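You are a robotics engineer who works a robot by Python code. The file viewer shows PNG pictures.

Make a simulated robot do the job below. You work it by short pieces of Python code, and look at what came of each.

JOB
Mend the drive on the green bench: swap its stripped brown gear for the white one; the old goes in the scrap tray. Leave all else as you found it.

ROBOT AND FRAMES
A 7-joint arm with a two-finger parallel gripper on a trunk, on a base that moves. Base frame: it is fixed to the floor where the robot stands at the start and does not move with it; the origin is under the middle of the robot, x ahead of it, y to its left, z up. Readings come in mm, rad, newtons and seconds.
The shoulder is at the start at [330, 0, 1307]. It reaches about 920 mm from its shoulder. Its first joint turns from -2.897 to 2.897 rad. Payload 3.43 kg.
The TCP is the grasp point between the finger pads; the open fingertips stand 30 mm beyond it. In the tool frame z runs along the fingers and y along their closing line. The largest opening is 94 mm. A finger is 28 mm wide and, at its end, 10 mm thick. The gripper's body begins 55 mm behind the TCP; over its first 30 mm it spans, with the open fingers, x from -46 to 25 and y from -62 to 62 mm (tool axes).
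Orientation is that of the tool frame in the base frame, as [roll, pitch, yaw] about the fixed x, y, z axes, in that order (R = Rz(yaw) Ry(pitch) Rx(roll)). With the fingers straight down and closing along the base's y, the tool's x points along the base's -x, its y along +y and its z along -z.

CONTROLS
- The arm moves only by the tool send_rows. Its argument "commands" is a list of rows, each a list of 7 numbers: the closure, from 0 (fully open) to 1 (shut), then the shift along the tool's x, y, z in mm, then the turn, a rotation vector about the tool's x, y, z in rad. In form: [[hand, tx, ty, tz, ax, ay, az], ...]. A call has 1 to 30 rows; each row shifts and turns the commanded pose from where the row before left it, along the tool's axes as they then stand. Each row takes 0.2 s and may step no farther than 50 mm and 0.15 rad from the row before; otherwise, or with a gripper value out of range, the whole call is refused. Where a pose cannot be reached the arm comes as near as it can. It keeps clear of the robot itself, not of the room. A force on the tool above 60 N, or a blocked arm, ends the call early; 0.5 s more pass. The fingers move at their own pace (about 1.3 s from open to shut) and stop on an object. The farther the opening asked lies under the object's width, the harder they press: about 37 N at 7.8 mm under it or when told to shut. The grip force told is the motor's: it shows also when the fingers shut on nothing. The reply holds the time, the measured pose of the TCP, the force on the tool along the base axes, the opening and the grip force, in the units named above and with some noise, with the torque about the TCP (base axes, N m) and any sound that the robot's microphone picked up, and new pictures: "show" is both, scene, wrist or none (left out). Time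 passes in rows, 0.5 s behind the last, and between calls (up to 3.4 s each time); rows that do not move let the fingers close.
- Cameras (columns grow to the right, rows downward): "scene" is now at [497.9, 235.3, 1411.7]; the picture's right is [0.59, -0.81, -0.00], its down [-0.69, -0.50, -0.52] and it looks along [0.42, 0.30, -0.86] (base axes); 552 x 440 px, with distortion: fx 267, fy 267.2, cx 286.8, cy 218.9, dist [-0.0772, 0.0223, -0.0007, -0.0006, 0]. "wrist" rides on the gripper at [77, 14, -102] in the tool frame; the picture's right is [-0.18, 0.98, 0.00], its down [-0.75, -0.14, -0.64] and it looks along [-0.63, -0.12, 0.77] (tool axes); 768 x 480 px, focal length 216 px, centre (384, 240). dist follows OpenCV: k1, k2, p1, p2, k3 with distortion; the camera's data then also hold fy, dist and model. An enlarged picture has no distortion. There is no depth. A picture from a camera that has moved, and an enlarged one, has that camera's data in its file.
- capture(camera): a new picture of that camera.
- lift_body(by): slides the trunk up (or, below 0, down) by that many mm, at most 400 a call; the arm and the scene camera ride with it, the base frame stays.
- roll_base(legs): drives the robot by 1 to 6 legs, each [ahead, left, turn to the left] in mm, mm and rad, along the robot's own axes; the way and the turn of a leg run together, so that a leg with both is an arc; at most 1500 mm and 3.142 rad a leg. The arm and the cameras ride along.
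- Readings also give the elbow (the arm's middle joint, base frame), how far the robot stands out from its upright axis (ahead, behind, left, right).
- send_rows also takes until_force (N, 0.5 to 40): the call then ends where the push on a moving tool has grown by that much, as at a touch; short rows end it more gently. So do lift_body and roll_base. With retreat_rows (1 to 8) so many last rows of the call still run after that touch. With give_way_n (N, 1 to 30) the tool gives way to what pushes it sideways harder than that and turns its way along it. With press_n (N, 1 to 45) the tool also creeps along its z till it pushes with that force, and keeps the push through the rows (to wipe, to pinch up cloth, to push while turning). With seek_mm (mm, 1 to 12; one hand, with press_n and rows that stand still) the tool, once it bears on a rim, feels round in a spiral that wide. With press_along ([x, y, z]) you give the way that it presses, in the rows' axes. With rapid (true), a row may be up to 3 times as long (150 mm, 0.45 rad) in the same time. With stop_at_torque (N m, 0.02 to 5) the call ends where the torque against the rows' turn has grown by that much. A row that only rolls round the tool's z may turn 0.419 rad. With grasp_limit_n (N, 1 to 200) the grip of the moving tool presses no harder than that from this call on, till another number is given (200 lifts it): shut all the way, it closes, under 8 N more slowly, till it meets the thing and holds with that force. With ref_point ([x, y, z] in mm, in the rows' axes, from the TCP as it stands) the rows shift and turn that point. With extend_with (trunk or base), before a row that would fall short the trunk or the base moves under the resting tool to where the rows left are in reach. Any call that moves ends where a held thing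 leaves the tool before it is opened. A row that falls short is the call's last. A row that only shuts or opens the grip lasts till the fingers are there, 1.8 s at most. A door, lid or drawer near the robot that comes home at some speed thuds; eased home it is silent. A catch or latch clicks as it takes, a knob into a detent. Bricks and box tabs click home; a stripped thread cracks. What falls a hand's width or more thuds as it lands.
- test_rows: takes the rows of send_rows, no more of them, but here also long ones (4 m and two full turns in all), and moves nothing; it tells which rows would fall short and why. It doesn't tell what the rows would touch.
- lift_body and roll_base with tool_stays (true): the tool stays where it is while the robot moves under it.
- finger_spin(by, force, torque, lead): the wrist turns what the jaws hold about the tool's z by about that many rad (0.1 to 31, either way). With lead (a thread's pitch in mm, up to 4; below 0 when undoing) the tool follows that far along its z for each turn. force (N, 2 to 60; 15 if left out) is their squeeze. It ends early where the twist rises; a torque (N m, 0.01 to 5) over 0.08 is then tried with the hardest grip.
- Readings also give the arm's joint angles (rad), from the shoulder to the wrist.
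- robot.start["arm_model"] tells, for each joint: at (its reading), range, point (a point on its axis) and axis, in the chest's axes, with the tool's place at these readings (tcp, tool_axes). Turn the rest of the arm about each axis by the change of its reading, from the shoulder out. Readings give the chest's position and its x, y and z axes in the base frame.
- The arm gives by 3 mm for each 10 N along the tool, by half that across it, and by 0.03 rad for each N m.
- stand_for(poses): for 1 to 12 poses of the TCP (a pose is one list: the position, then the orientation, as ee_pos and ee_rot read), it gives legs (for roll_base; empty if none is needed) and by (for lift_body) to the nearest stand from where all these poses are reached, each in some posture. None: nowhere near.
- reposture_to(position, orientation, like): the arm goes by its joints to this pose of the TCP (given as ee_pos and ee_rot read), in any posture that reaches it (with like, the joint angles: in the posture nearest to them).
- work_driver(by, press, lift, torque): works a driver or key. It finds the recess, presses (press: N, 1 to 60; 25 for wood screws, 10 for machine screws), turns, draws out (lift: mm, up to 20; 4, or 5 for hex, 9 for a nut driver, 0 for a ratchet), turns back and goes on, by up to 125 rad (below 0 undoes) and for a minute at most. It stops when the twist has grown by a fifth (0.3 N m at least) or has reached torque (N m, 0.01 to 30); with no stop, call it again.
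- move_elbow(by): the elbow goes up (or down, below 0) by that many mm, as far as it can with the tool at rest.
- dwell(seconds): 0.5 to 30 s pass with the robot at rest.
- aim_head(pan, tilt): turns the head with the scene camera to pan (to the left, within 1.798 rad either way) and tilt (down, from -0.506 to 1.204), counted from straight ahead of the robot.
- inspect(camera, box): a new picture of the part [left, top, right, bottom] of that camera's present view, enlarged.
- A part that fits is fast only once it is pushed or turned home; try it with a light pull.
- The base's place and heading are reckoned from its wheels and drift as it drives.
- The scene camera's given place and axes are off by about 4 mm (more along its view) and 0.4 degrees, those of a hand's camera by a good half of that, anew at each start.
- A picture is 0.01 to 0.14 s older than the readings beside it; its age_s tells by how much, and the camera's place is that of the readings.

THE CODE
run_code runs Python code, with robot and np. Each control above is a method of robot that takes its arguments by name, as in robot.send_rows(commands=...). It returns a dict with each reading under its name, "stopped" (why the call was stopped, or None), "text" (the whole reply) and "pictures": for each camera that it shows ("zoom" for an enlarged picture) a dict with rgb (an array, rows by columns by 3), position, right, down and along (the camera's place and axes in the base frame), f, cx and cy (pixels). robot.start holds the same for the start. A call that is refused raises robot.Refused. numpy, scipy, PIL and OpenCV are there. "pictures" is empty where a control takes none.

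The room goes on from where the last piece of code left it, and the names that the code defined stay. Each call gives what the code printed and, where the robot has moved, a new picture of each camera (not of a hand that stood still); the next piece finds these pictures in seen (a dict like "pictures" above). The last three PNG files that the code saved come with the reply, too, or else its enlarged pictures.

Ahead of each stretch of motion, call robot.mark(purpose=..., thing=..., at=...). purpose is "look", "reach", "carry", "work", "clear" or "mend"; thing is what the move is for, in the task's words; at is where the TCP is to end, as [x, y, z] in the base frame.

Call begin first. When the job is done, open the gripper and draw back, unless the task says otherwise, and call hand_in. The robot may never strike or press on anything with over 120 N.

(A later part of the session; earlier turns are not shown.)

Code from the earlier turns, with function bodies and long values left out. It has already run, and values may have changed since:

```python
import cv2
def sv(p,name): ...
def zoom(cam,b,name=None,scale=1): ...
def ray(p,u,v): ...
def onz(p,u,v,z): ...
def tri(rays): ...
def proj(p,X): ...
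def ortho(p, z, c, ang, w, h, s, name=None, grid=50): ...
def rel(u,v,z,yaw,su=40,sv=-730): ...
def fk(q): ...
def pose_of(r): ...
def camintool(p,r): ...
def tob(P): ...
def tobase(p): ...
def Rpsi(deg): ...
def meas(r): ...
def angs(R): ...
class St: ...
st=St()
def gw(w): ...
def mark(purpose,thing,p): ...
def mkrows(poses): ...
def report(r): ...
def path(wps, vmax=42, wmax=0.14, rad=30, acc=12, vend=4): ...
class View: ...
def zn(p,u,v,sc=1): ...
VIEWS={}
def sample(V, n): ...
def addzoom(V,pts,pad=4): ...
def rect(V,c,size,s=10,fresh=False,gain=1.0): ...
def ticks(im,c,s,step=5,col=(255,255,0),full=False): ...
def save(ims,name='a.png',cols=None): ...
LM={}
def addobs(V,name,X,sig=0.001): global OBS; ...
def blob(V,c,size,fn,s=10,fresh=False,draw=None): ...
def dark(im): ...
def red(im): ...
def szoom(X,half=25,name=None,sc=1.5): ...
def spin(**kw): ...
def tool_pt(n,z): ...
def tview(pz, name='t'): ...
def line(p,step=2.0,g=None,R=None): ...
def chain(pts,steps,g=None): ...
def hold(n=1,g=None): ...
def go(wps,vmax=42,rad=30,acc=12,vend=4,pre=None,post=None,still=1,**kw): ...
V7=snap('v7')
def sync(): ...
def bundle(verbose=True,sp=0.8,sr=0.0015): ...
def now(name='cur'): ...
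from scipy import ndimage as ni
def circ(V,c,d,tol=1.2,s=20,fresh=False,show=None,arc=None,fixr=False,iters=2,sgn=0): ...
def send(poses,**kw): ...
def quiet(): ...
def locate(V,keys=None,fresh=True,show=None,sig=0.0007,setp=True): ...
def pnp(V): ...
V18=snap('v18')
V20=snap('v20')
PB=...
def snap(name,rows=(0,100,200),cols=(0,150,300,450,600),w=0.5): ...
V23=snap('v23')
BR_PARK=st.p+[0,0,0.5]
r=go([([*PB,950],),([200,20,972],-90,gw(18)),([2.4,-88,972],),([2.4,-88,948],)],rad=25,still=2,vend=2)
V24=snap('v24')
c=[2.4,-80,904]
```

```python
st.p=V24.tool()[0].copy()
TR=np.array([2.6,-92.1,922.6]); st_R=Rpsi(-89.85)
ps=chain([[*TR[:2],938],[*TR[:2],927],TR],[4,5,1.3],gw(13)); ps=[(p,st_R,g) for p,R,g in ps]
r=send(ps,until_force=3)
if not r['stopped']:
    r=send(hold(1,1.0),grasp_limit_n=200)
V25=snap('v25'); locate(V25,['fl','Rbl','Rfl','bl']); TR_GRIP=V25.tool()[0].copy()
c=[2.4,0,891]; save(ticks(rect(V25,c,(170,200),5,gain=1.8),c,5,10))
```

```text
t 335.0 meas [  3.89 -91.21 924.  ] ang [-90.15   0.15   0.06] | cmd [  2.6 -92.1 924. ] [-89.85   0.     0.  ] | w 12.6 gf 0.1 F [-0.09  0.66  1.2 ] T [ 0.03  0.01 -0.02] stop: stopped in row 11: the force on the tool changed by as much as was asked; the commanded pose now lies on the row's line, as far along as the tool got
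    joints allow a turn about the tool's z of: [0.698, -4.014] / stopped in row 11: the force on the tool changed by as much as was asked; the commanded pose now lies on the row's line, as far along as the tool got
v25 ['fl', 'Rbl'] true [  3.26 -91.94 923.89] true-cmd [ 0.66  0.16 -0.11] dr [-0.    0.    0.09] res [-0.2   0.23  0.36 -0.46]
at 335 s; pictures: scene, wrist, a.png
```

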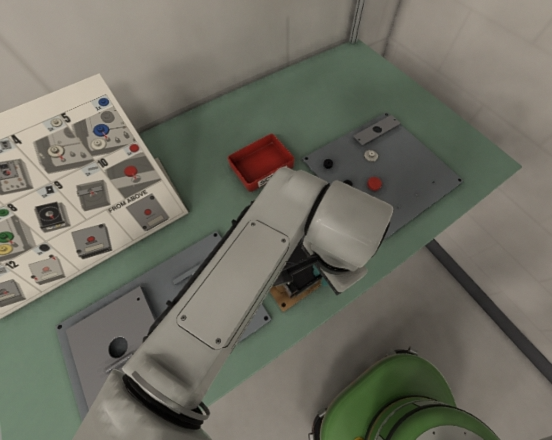

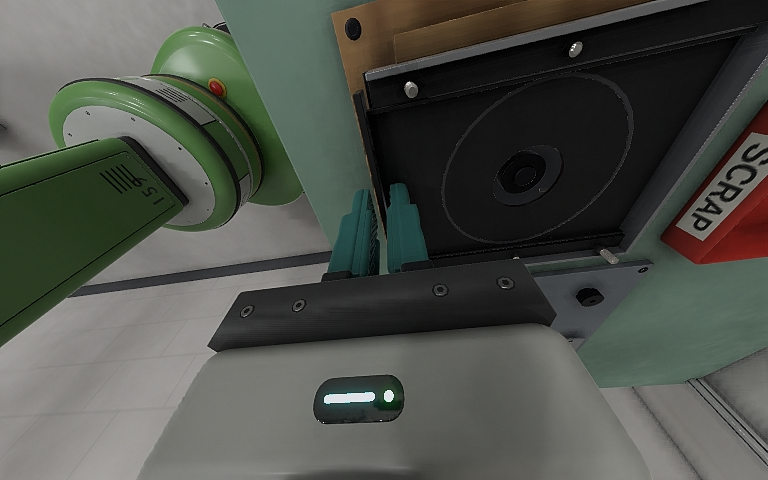

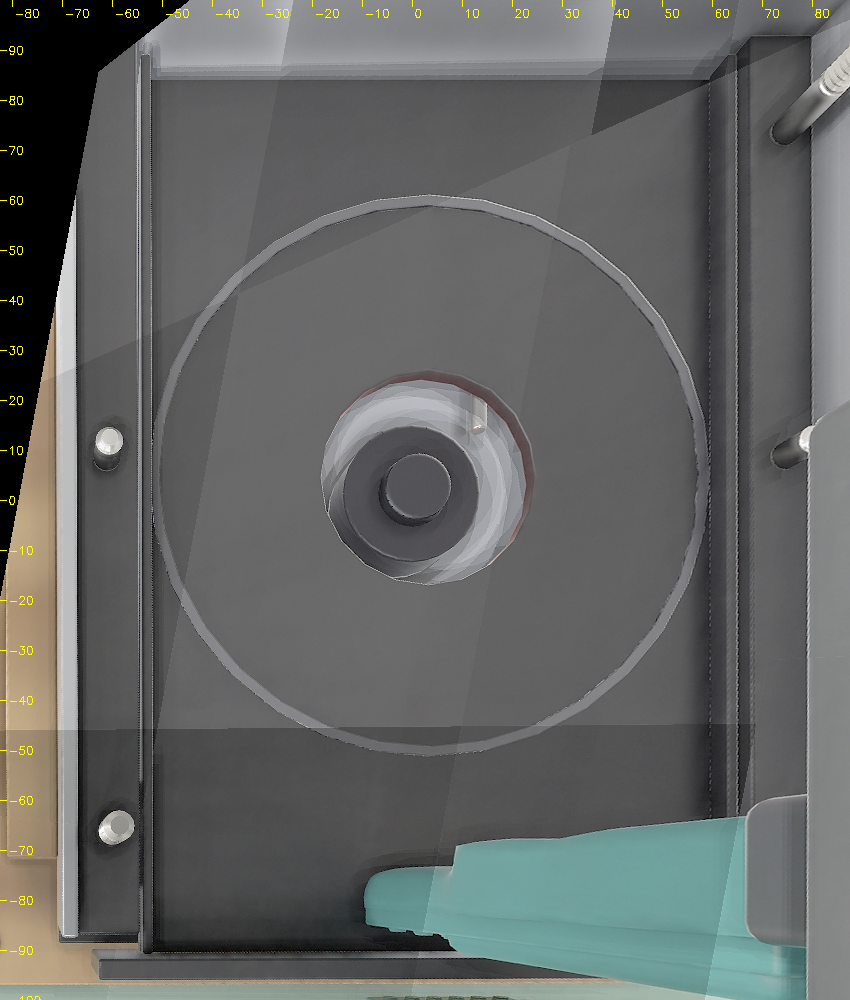

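```python
st.p=V25.tool()[0].copy()
r=send([(st.p+[0,0,0.7],st.R,st.g),(st.p+[0,0,0.7],st.R,1.0)],grasp_limit_n=200)
V26=snap('v26'); locate(V26,['fl','Rbl','Rfl','bl']); TR_GRIP=V26.tool()[0].copy()
PT=np.array([-207,-85.0])
mark('carry','disc tray',[*PT,912])
r=send(chain([st.p+[0,0,10],st.p+[0,0,42]],[2,5])+[(st.p+[0,0,42],st.R,1.0)],until_force=12)
V27=snap('v27'); locate(V27,['fl','Rbl','Rfl','bl'])
dr=[]
for V in (V26,V27):
    T=tview(V.z); c=[-96,0,-32]
    dr.append(ticks(rect(T,[-75,0,-32],(210,150),4.5,gain=1.8),[-75,0,-32],4.5,10))
save(dr,cols=1)
```

```text
t 335.9 meas [  2.12 -91.76 925.1 ] ang [-90.15   0.15  -0.06] | cmd [  3.26 -91.94 924.59] [-89.85   0.     0.  ] | w 2.9 gf 36.3 F [0.42 0.6  0.6 ] T [0.02 0.03 0.01] stop: None
    joints allow a turn about the tool's z of: [0.698, -4.014]
v26 ['fl', 'Rbl'] true [  2.46 -92.65 924.34] true-cmd [-0.8  -0.71 -0.24] dr [-0.01  0.    0.09] res [-0.24  0.23  0.34 -0.53]
t 338.7 meas [  3.25 -92.47 966.2 ] ang [-90.15   0.03  -0.06] | cmd [  3.26 -91.94 966.59] [-89.85   0.     0.  ] | w 2.9 gf 37.3 F [-0.13 -0.69  0.  ] T [-0.06  0.01 -0.03] stop: None
    joints allow a turn about the tool's z of: [0.524, -3.84]
v27 ['fl', 'Rbl'] true [  2.32 -91.97 965.66] true-cmd [-0.94 -0.03 -0.93] dr [-0.01  0.01  0.11] res [-0.25  0.3   0.46 -0.76]
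at 339 s; pictures: scene, wrist, a.png
```

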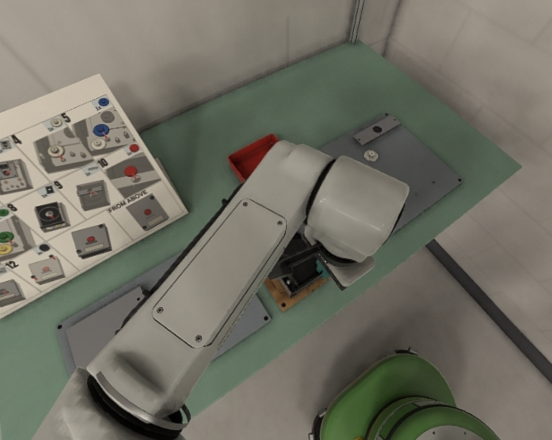

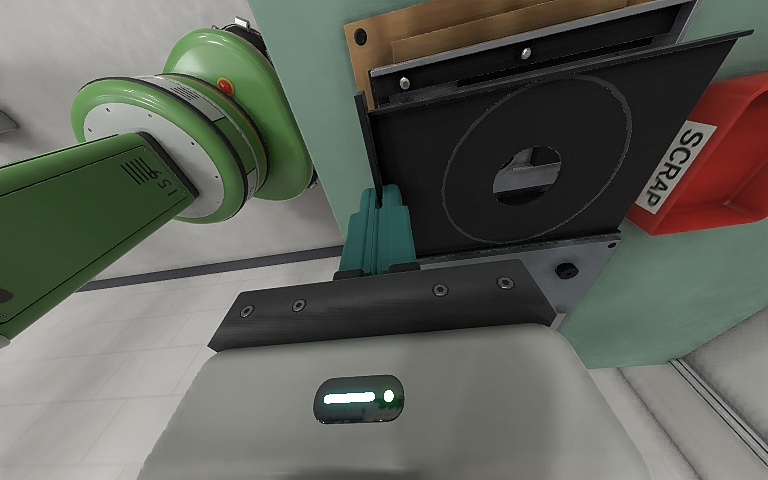

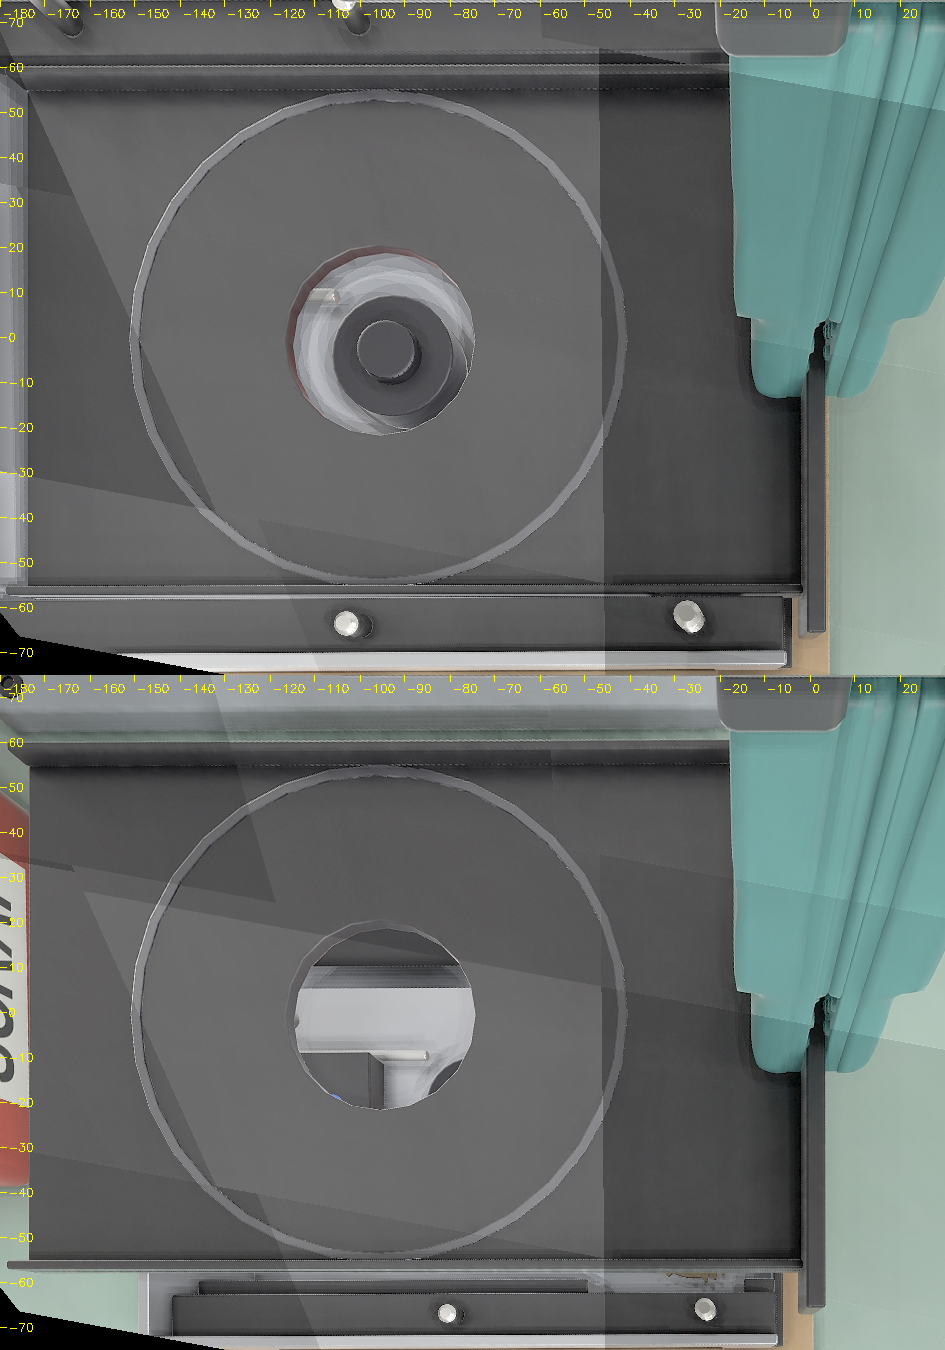

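```python
PT=np.array([-207,-80.0])
r=go([([st.p[0]-15,st.p[1],978],),([*PT,975],),([*PT,922],)],rad=25,vmax=34,still=0)
r=send(line([*PT,900],1.5),until_force=3)
print(r['joint angles'],tob(r['elbow']))
V28=snap('v28'); locate(V28,['Lfr','Lbr','fl','bl'])
sz5=szoom([0,-30,880],50,'z0.png',2)
```

```text
t 341.2 meas [-208.05  -79.97  921.5 ] ang [-90.15   0.03  -0.06] | cmd [-207.  -80.  922.] [-89.85   0.     0.  ] | w 2.9 gf 37.6 F [0.23 1.29 0.  ] T [-0.07  0.    0.  ] stop: None
    joints allow a turn about the tool's z of: [1.222, -4.712]
t 343.8 meas [-207.22  -79.09  908.8 ] ang [-90.15   0.15  -0.06] | cmd [-207.   -80.   908.8] [-89.85   0.     0.  ] | w 2.8 gf 37.4 F [-0.86 -0.34  1.5 ] T [ 0.    0.   -0.01] stop: stopped in row 10: the force on the tool changed by as much as was asked; the commanded pose now lies on the row's line, as far along as the tool got
    joints allow a turn about the tool's z of: [1.222, -4.712] / stopped in row 10: the force on the tool changed by as much as was asked; the commanded pose now lies on the row's line, as far along as the tool got
[-1.758, 1.456, 2.061, 1.997, -1.243, -1.183, 1.25] [-328.46 -357.09 1248.2 ]
v28 ['Lbr', 'bl'] true [-208.66  -79.84  908.27] true-cmd [-1.66  0.16 -0.53] dr [-0.    0.02  0.  ] res [ 0.77 -0.26 -0.98  0.08]
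at 344 s; pictures: scene, wrist, z0.png
```

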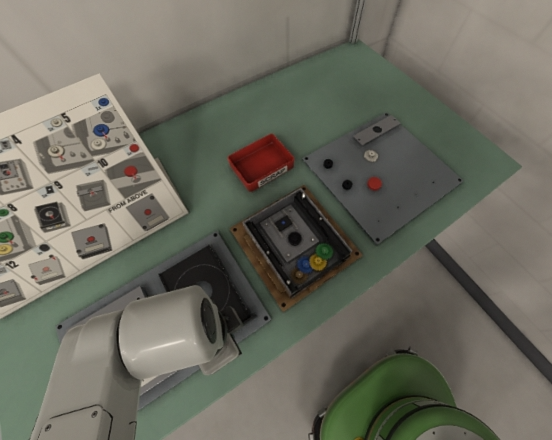

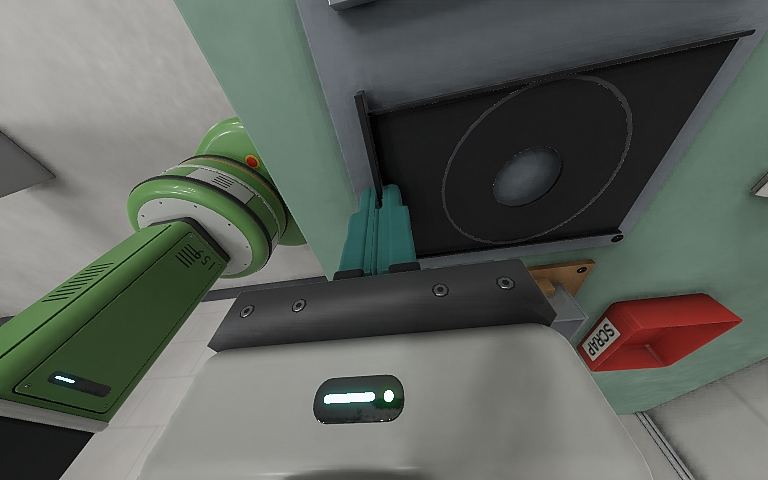

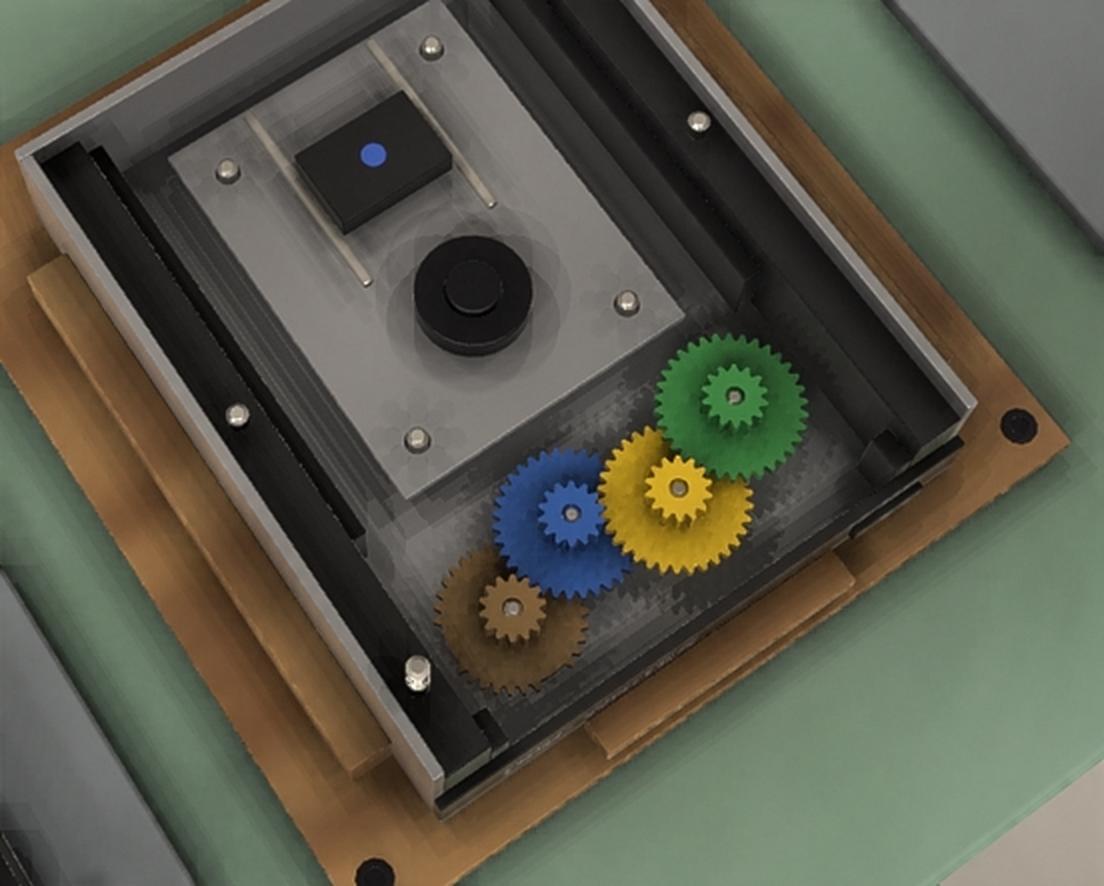

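```python
def sc_on(p,u,v,z,sc=2): return tob(onz(p,(u+0.5)/sc,(v+0.5)/sc,z))
off=LM['stud2']-sc_on(sz5,418,668,917.9); print(off, LM['fl']-sc_on(sz5,375,877,863.8), LM['fr']-sc_on(sz5,1018,426,863.8))
for k,(u,v,z) in dict(brown=(512,607,877),blue=(571,513,881),yellow=(679,488,885),green=(735,397,889)).items(): print(k,sc_on(sz5,u,v,z)+off)
g=sc_on(sz5,735,397,889)+off
mark('clear','disc tray',[*PT,950])
TR_PARK=V28.tool()[0].copy(); 
r=send([(st.p+[0,0,0.6],st.R,gw(20))])
V29=snap('v29')
mark('reach','green gear',[g[0],g[1],914])
r=go([([*PT,965],),([g[0],g[1],972],-90,gw(26)),([g[0],g[1],950],)],rad=25,still=2,vend=2)
print(r['joint angles'],tob(r['elbow']))
V30=snap('v30'); locate(V30,['fl','Rbl','Rfl','fr','bl'])
addzoom(V30,[[-55,-85,880],[-10,-30,880],[-55,-30,880],[-10,-85,880]])
addzoom(V30,[[-10,-85,885],[60,-25,885],[-10,-25,885],[60,-85,885]])
c=[2,-50,885]; save(ticks(rect(V30,c,(150,90),8,gain=1.7),c,8,5))
```

```text
[-0.14 -3.13 -0.  ] [-0.67 -3.63 -0.03] [-5.85 -3.86 -0.1 ]
brown [-30.   -60.04 877.  ]
blue [ -6.58 -50.32 881.  ]
yellow [ 16.87 -60.27 885.  ]
green [ 39.97 -50.64 889.  ]
t 344.5 meas [-207.59  -78.02  910.2 ] ang [-90.15   0.15  -0.06] | cmd [-207.   -80.   909.4] [-89.85   0.     0.  ] | w 19.9 gf 0.0 F [0.32 0.63 0.2 ] T [ 0.    0.04 -0.01] stop: None
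    joints allow a turn about the tool's z of: [1.222, -4.712]
t 347.4 meas [ 40.73 -49.83 951.2 ] ang [-90.09   0.09   0.11] | cmd [ 39.97 -50.64 950.  ] [-90.   0.   0.] | w 25.9 gf 0.0 F [0.41 0.28 0.3 ] T [ 0.02  0.02 -0.02] stop: None
    mean force: [-0.04, -0.2, 0.09] / joints allow a turn about the tool's z of: [1.047, -3.665]
[-1.161, 1.278, 1.923, 2.286, -1.121, -1.511, 0.391] [-273.48 -146.74 1194.  ]
v30 ['Rbl'] true [ 40.39 -50.36 950.51] true-cmd [0.42 0.29 0.51] dr [-0.  0. -0.] res [-0.02 -0.  ]
at 347 s; pictures: scene, wrist, a.png
```

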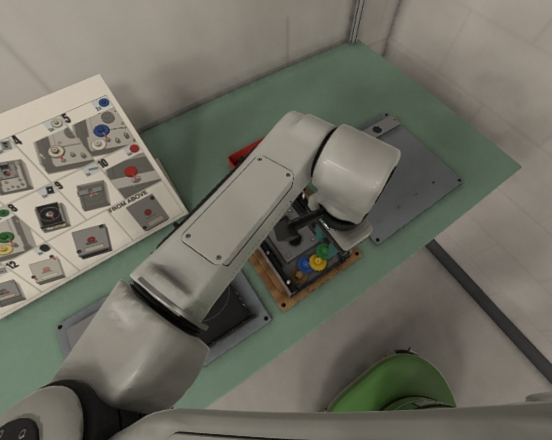

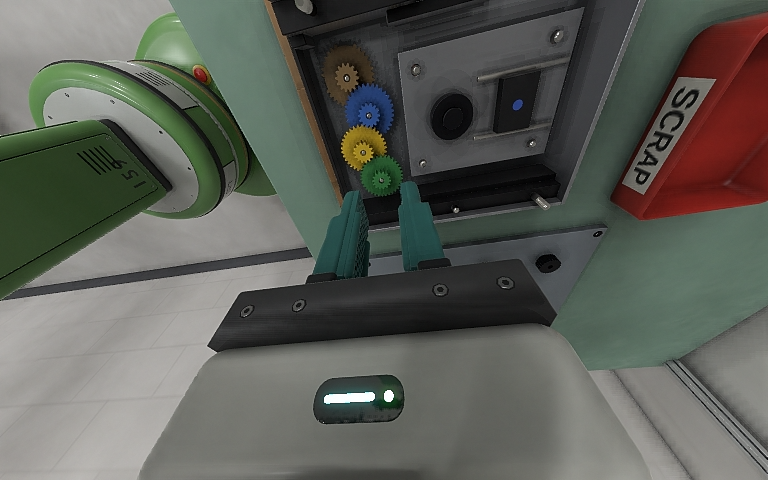

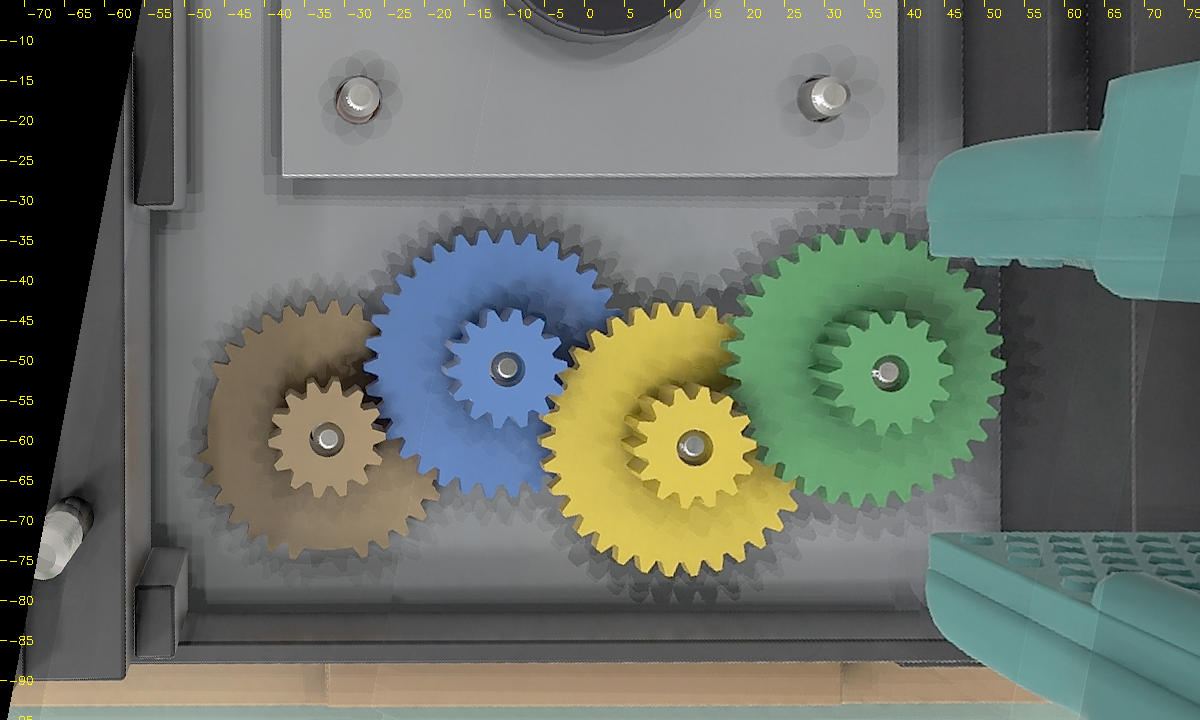

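```python
def tips(V,c,d,N,s=20,arc=None,show=None,tol=1.0):
    # fit a toothed outline (N teeth, tip diameter about d) to the edges round c
    c=np.array(c,float); size=d+6; im=rect(V,c,size,s); H,W=im.shape[:2]
    f=np.sqrt(ni.gaussian_filter(im.astype(float),(1.5,1.5,0))+1)
    gx=ni.sobel(f,1,mode='nearest');gy=ni.sobel(f,0,mode='nearest')
    gx=np.stack([ni.sobel(f[...,k],1) for k in range(3)],-1);gy=np.stack([ni.sobel(f[...,k],0) for k in range(3)],-1)
    G=np.sqrt((gx**2+gy**2).sum(2)); G=np.minimum(G,np.percentile(G,97)); G=ni.gaussian_filter(G,1.5)
    an=np.radians(np.arange(0,360,0.5) if arc is None else np.arange(arc[0],arc[1],0.5))
    def pts(q):
        ph=np.abs(((an*N/(2*np.pi)-q[3])%1)-0.5)*2
        r=q[2]-q[4]*np.clip((ph-0.2)/0.5,0,1)
        return (q[0]+r*np.cos(an))*s+W/2-0.5,H/2-0.5-(q[1]+r*np.sin(an))*s
    def sc(q):
        x,y=pts(q); return -ni.map_coordinates(G,[y,x],order=1).mean()
    from scipy.optimize import minimize
    cand=sorted(((sc([a,b,d/2*k,p,1.7*k]),[a,b,d/2*k,p,1.7*k]) for a in np.linspace(-tol,tol,7) for b in np.linspace(-tol,tol,7) for k in (0.97,0.985,1,1.015,1.03) for p in np.arange(0,1,0.125)),key=lambda t:t[0])[:4]
    best=min((minimize(sc,q,method='Nelder-Mead',options=dict(xatol=0.005,fatol=1e-5,initial_simplex=np.vstack([q,np.array(q)+np.diag([.15,.15,.1,.05,.1])]))) for _,q in cand),key=lambda r:r.fun); q=best.x
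    if show is not None:
        o=(255*(im/255.)**0.7).astype(np.uint8); x,y=pts(q)
        cv2.polylines(o,[np.int32(np.stack([x,y],1)*16)],False,(255,0,255),1,cv2.LINE_AA,4); show.append(ticks(o,c,s,5))
    return c+[q[0],q[1],0],2*q[2],q[4],(q[3]%1)*360/N,-best.fun
dr=[]
print('white pinion',tips(V23,[288.8,83.8,876.5],15.4,14,show=dr))
for N in (34,36): print('white wheel',N,tips(V23,[288.9,83.5,868.5],35.9,N,s=10,show=dr if N==36 else None))
G0=dict(green=[38.1,-51.5,885],yellow=[13.7,-60.8,885],blue=[-9.7,-51,885],brown=[-32.2,-59.8,885])
for k,c in G0.items():
    print(k,'hole',circ(V30,c,4.5,tol=0.5,sgn=1)); print(k,'pinion',tips(V30,c,15.2,14,show=dr,tol=0.4))
print('green wheel',tips(V30,[35.2,-50.8,885],34.9,36,s=10,show=dr,arc=(70,330)))
print('yellow wheel',tips(V30,[11.5,-59.8,885],34.3,36,s=10,show=dr,arc=(70,330)))
save(dr,cols=4)
```

```text
white pinion (array([288.81,  83.83, 876.5 ]), np.float64(15.371502616914487), np.float64(1.590477825426312), np.float64(8.696923779169055), np.float64(6.509296195442876))
white wheel 34 (array([288.88,  83.36, 868.5 ]), np.float64(35.980634793871495), np.float64(1.7259696543560064), np.float64(2.2834885482273046), np.float64(10.846826515783638))
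white wheel 36 (array([287.89,  83.5 , 868.5 ]), np.float64(37.50779535512008), np.float64(1.6408504432695703), np.float64(1.702268780585047), np.float64(5.918631720893586))
green hole (array([ 38.33, -51.7 , 885.  ]), np.float64(4.631151758768104), np.float64(0.95))
green pinion (array([ 38.34, -51.7 , 885.  ]), np.float64(15.697272695046916), np.float64(1.60943049617174), np.float64(16.151120488183942), np.float64(5.789872355676026))
yellow hole (array([ 13.87, -60.99, 885.  ]), np.float64(4.517833954638573), np.float64(1.0))
yellow pinion (array([ 13.88, -60.99, 885.  ]), np.float64(15.41005542448983), np.float64(1.5863276650911118), np.float64(16.123192557884945), np.float64(8.419070783070966))
blue hole (array([ -9.52, -51.17, 885.  ]), np.float64(4.386643321010771), np.float64(0.9666666666666667))
blue pinion (array([ -9.58, -51.14, 885.  ]), np.float64(15.109982647634927), np.float64(1.5509903942629295), np.float64(16.121991804485294), np.float64(6.708577653280463))
brown hole (array([-32.11, -59.97, 885.  ]), np.float64(4.3385647799742175), np.float64(0.9083333333333333))
brown pinion (array([-32.11, -59.95, 885.  ]), np.float64(14.74294105757545), np.float64(1.5168399643359003), np.float64(16.122932902455887), np.float64(8.225836980621482))
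green wheel (array([ 35.62, -51.79, 885.  ]), np.float64(36.377372307198776), np.float64(1.5923906195335529), np.float64(2.755229872523144), np.float64(3.8041780361498927))
yellow wheel (array([ 12.56, -59.46, 885.  ]), np.float64(35.632887869647064), np.float64(1.360547096693272), np.float64(8.205108646268535), np.float64(7.048149243853192))
at 347 s; pictures: a.png
```

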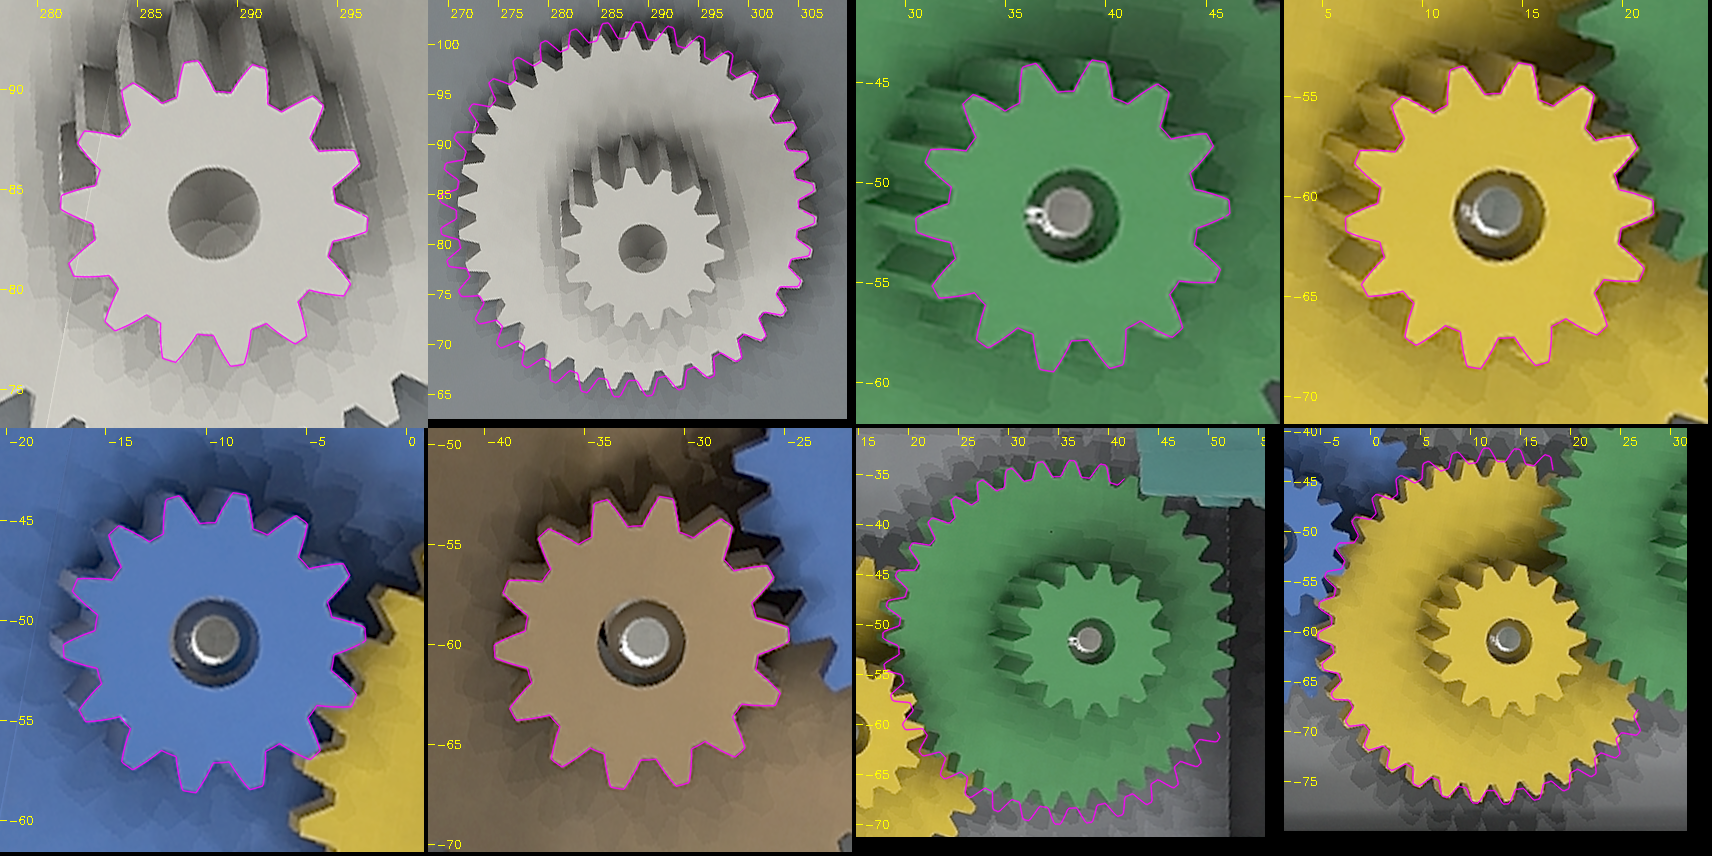

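```python
GT=dict(green=888.7,yellow=885.2,blue=881.7,brown=878.2); GA={}
for k,c in dict(green=[38.34,-51.7,885],yellow=[13.88,-60.99,885],blue=[-9.55,-51.15,885],brown=[-32.11,-59.96,885]).items():
    GA[k]=V30.onz(V30.n(np.array(c))[0],GT[k]); print(k,GA[k])
# chassis pins as further marks
for k,c in dict(cl=[-28.2,-17,885],cr=[30.7,-17.2,885]).items():
    b=circ(V30,c,3.0,tol=0.6,s=25); print(k,b)
st.p=V30.tool()[0].copy()
tg=GA['green']+[3,0,24.8]
mark('reach','green gear',tg)
r=send(chain([tg+[0,0,14],tg+[0,0,5],tg],[5,4,1.3],gw(23)),until_force=3)
V31=snap('v31',rows=(0,100,200)); locate(V31,['Rbl'])
dr=[]
addzoom(V31,[GA['green']]); addzoom(V31,[GA['yellow']]); addzoom(V31,[GA['blue']]); addzoom(V31,[GA['brown']])
for k in GA: print(k,circ(V31,GA[k],4.55,tol=1.2,sgn=1,show=dr),GA[k])
save(dr); save(zoom('wrist',[310,140,460,240])['rgb'],'z1.png')
```

```text
green [ 36.69 -51.34 888.7 ]
yellow [ 13.82 -60.96 885.2 ]
blue [ -9.02 -51.46 881.7 ]
brown [-31.93 -60.96 878.2 ]
cl (array([-28.01, -16.93, 885.  ]), np.float64(2.810163519417464), np.float64(0.7666666666666667))
cr (array([ 31.35, -16.93, 885.  ]), np.float64(2.9598004969885925), np.float64(0.8416666666666667))
t 350.1 meas [ 38.81 -52.34 914.5 ] ang [-90.09   0.09  -0.  ] | cmd [ 39.69 -51.34 913.5 ] [-90.   0.   0.] | w 22.8 gf 0.1 F [-1.01 -0.18 -0.5 ] T [0.02 0.03 0.01] stop: None
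    joints allow a turn about the tool's z of: [1.222, -3.84]
skip Rbl (array([151.45, 167.55, 866.12]), np.float64(9.522008314237205), np.float64(0.6416666666666667))
no marks
green (array([ 36.87, -51.28, 888.7 ]), np.float64(4.54970870002367), np.float64(0.9416666666666667)) [ 36.69 -51.34 888.7 ]
yellow (array([ 14.08, -60.85, 885.2 ]), np.float64(4.54017100738577), np.float64(1.0)) [ 13.82 -60.96 885.2 ]
blue (array([ -8.65, -51.39, 881.7 ]), np.float64(4.512798857421818), np.float64(0.9666666666666667)) [ -9.02 -51.46 881.7 ]
brown (array([-31.45, -60.86, 878.2 ]), np.float64(4.479694996434424), np.float64(0.9166666666666666)) [-31.93 -60.96 878.2 ]
at 350 s; pictures: scene, wrist, a.png, z1.png
```

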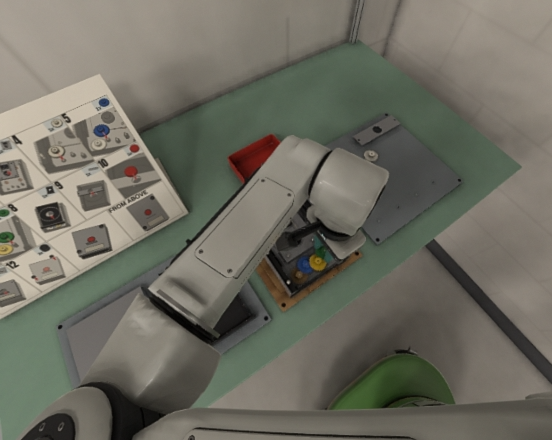

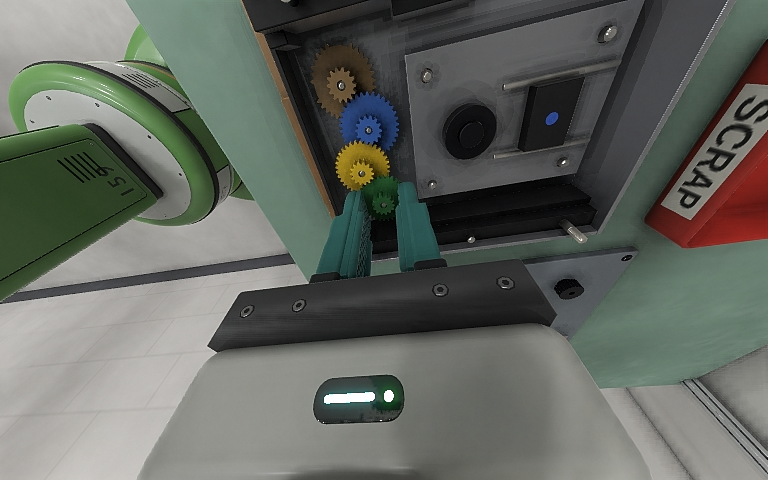

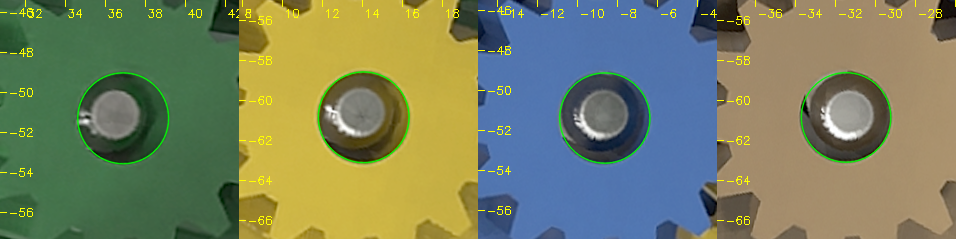

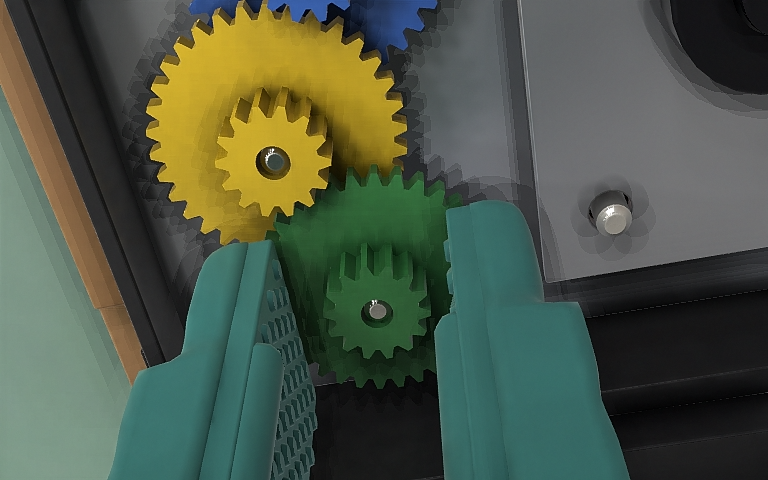

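```python
for k in GA:
    for V in (V30,V31):
        b=circ(V,GA[k],4.55,tol=1.0,sgn=1); addobs(V,'g_'+k,b[0],0.0005)
    LM['g_'+k]=GA[k].copy()
PINS=dict(cl=[-28.0,-16.9,885],cr=[31.35,-16.9,885])
dr=[]
for k,c in PINS.items():
    addzoom(V31,[c])
    for V in (V30,V31): dr.append(ticks(rect(V,c,10,24),c,24,2))
for k,px in dict(cl2=(607,33),cr2=(563,162)).items():
    c=V31.onz([(px[0]-384)/215.8,(px[1]-240)/215.8],884); addzoom(V31,[c]); PINS[k]=c
    for V in (V30,V31): dr.append(ticks(rect(V,c,10,24),c,24,2))
save(dr,cols=4); print(PINS)
pnp(V31); st.p=V31.tool()[0].copy()
tg=GA['green']+[2.5,0,24.4]
r=send([(tg,st.R,st.g),(tg,st.R,1.0)],grasp_limit_n=22)
V32=snap('v32',rows=(0,100,200)); 
for k in ('yellow','blue','brown'):
    b=circ(V32,GA[k],4.55,tol=1.3,sgn=1); addobs(V32,'g_'+k,b[0],0.0005)
pnp(V32); addzoom(V32,[GA['green']])
PG=dict(green=np.array([217,-58.]),yellow=np.array([277,-58.]),blue=np.array([186,-12.]))
mark('carry','green gear',[*PG['green'],901])
r=send(chain([st.p+[0,0,12],st.p+[0,0,30]],[2,5]),until_force=12)
save(zoom('wrist',[310,140,460,240])['rgb'],'z1.png')
```

```text
{'cl': [-28.0, -16.9, 885], 'cr': [31.35, -16.9, 885], 'cl2': array([-28.42,  61.46, 884.  ]), 'cr2': array([ 29.7 ,  61.68, 884.  ])}
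v31 ['g_green', 'g_yellow', 'g_blue', 'g_brown'] true [ 38.75 -51.84 914.55] true-cmd [-0.93 -0.5   1.05] dr [-0.  0.  0.] res [ 0.08 -0.17  0.02  0.21 -0.05  0.17 -0.04 -0.2 ]
t 351.4 meas [ 37.87 -50.43 914.8 ] ang [-90.09   0.09   0.11] | cmd [ 39.19 -51.34 913.1 ] [-90.   0.   0.] | w 12.5 gf 21.1 F [ 0.15 -0.79  2.  ] T [-0.01 -0.03 -0.01] stop: None
    joints allow a turn about the tool's z of: [1.222, -3.84]
v32 ['g_yellow', 'g_blue', 'g_brown'] true [ 39.67 -51.04 913.42] true-cmd [0.48 0.29 0.32] dr [-0. -0.  0.] res [ 0.02 -0.07 -0.04 -0.08  0.02  0.16]
t 353.8 meas [ 40.3  -51.37 943.1 ] ang [-90.09   0.02  -0.  ] | cmd [ 39.19 -51.34 943.1 ] [-90.   0.   0.] | w 12.5 gf 21.2 F [ 0.32 -0.    0.1 ] T [-0.02 -0.03  0.02] stop: None
    joints allow a turn about the tool's z of: [1.047, -3.665]
at 354 s; pictures: scene, wrist, a.png, z1.png
```

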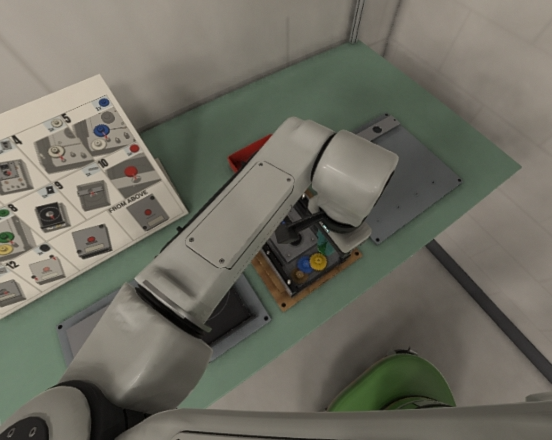

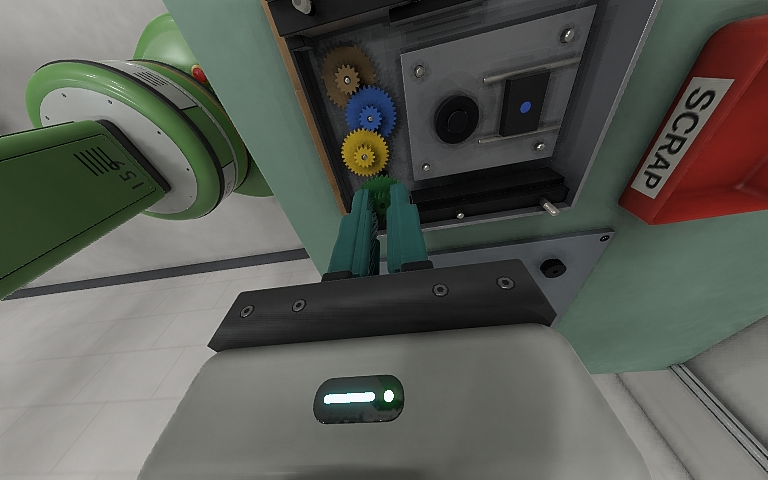

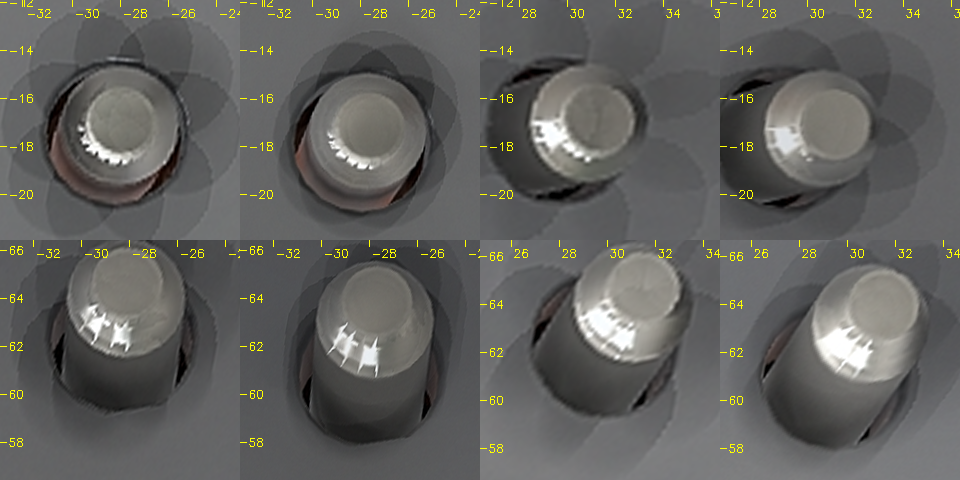

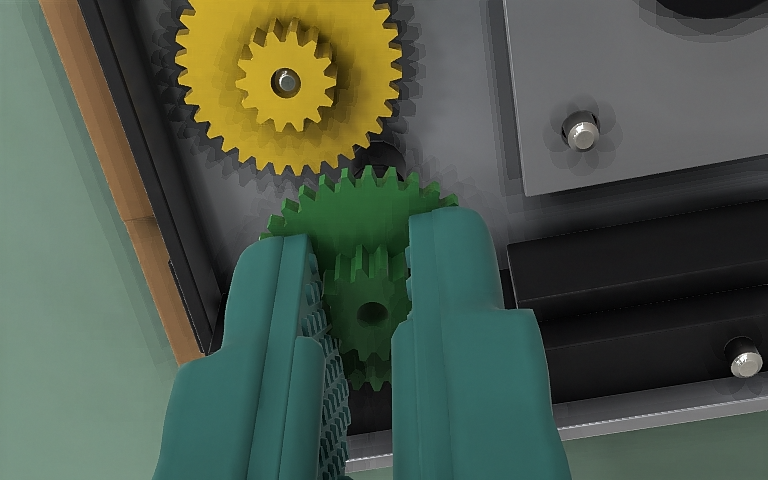

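```python
PARK={}
def park(k,zt=901.3):
    P=PG[k]
    r=go([([st.p[0]+12,st.p[1],957],),([*P,955],),([*P,zt+7],)],rad=22,still=0)
    r=send(line([*P,zt-6],1.3),until_force=2.5)
    assert r['stopped']
    V=snap('park_'+k,rows=(0,100,200)); locate(V,['Rfl','fr','Rbl','Rbr']); addzoom(V,[[*P,876.5]])
    PARK[k]=V.tool()[0].copy()
    mark('clear',k+' gear',[*P,950])
    r=send([(st.p+[0,0,0.5],st.R,gw(24))])
    return V
V33=snap('v33'); 
for k in ('yellow','blue','brown'):
    b=circ(V33,GA[k],4.55,tol=1.5,sgn=1); addobs(V33,'g_'+k,b[0],0.0005)
pnp(V33)
Vp=park('green')
tg=GA['yellow']+[3,0,24.4]
mark('reach','yellow gear',tg)
r=go([([*PG['green'],955],),([tg[0],tg[1],958],-90,gw(23)),(tg+[0,0,18],)],rad=22,still=1,vend=2)
V34=snap('v34',rows=(0,100,200)); dr=[]
for k in ('yellow','blue','brown'):
    b=circ(V34,GA[k],4.55,tol=1.8,sgn=1,fresh=True,show=dr); print(b); addobs(V34,'g_'+k,b[0],0.0005)
pnp(V34)
dr.append(ticks(rect(V34,GA['green'],22,11,fresh=True,gain=1.6),GA['green'],11,2))
save(dr)
```

```text
v33 ['g_yellow', 'g_blue', 'g_brown'] true [ 39.43 -51.52 942.83] true-cmd [ 0.24 -0.18 -0.27] dr [ 0.01 -0.01 -0.04] res [-1.37  0.36  0.01 -0.25  1.14 -0.1 ]
t 356.0 meas [218.11 -56.7  907.3 ] ang [-90.09   0.02  -0.  ] | cmd [217.  -58.  908.3] [-90.   0.   0.] | w 12.5 gf 22.0 F [-0.98  0.55  1.  ] T [-0.   -0.01 -0.03] stop: None
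    joints allow a turn about the tool's z of: [3.316, -3.316]
t 358.1 meas [217.65 -58.03 900.1 ] ang [-90.09   0.02  -0.  ] | cmd [217.  -58.  900.1] [-90.   0.   0.] | w 12.5 gf 21.5 F [ 0.5 -0.7  1.3] T [-0.03 -0.01  0.03] stop: stopped in row 8: the force on the tool changed by as much as was asked; the commanded pose now lies on the row's line, as far along as the tool got
    joints allow a turn about the tool's z of: [3.316, -3.316] / stopped in row 8: the force on the tool changed by as much as was asked; the commanded pose now lies on the row's line, as far along as the tool got
park_green ['Rfl'] true [218.72 -58.27 900.3 ] true-cmd [ 1.72 -0.27  0.2 ] dr [-0. -0.  0.] res [0.  0.1]
t 359.1 meas [215.31 -58.07 901.4 ] ang [-90.09   0.02  -0.  ] | cmd [217.  -58.  900.6] [-90.   0.   0.] | w 23.6 gf 0.1 F [ 0.22  0.35 -0.2 ] T [0.01 0.01 0.04] stop: None
    joints allow a turn about the tool's z of: [3.316, -3.316]
t 361.7 meas [ 18.83 -61.87 928.4 ] ang [-90.09   0.02  -0.  ] | cmd [ 16.82 -60.96 927.6 ] [-90.   0.   0.] | w 23.6 gf 0.1 F [-0.03  0.22  0.5 ] T [ 0.01  0.02 -0.03] stop: None
    joints allow a turn about the tool's z of: [0.873, -3.84]
(array([ 14.9 , -60.49, 885.2 ]), np.float64(4.541368482781288), np.float64(1.0))
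(array([ -7.98, -51.1 , 881.7 ]), np.float64(4.53270131964111), np.float64(0.9833333333333333))
(array([-30.76, -60.77, 878.2 ]), np.float64(4.322460984342569), np.float64(0.9583333333333334))
v34 ['g_yellow', 'g_blue', 'g_brown'] true [ 16.65 -61.76 928.2 ] true-cmd [-0.17 -0.8   0.6 ] dr [ 0.01 -0.   -0.06] res [-1.38  0.09 -0.52  0.82  1.62 -0.89]
at 362 s; pictures: scene, wrist, a.png
```

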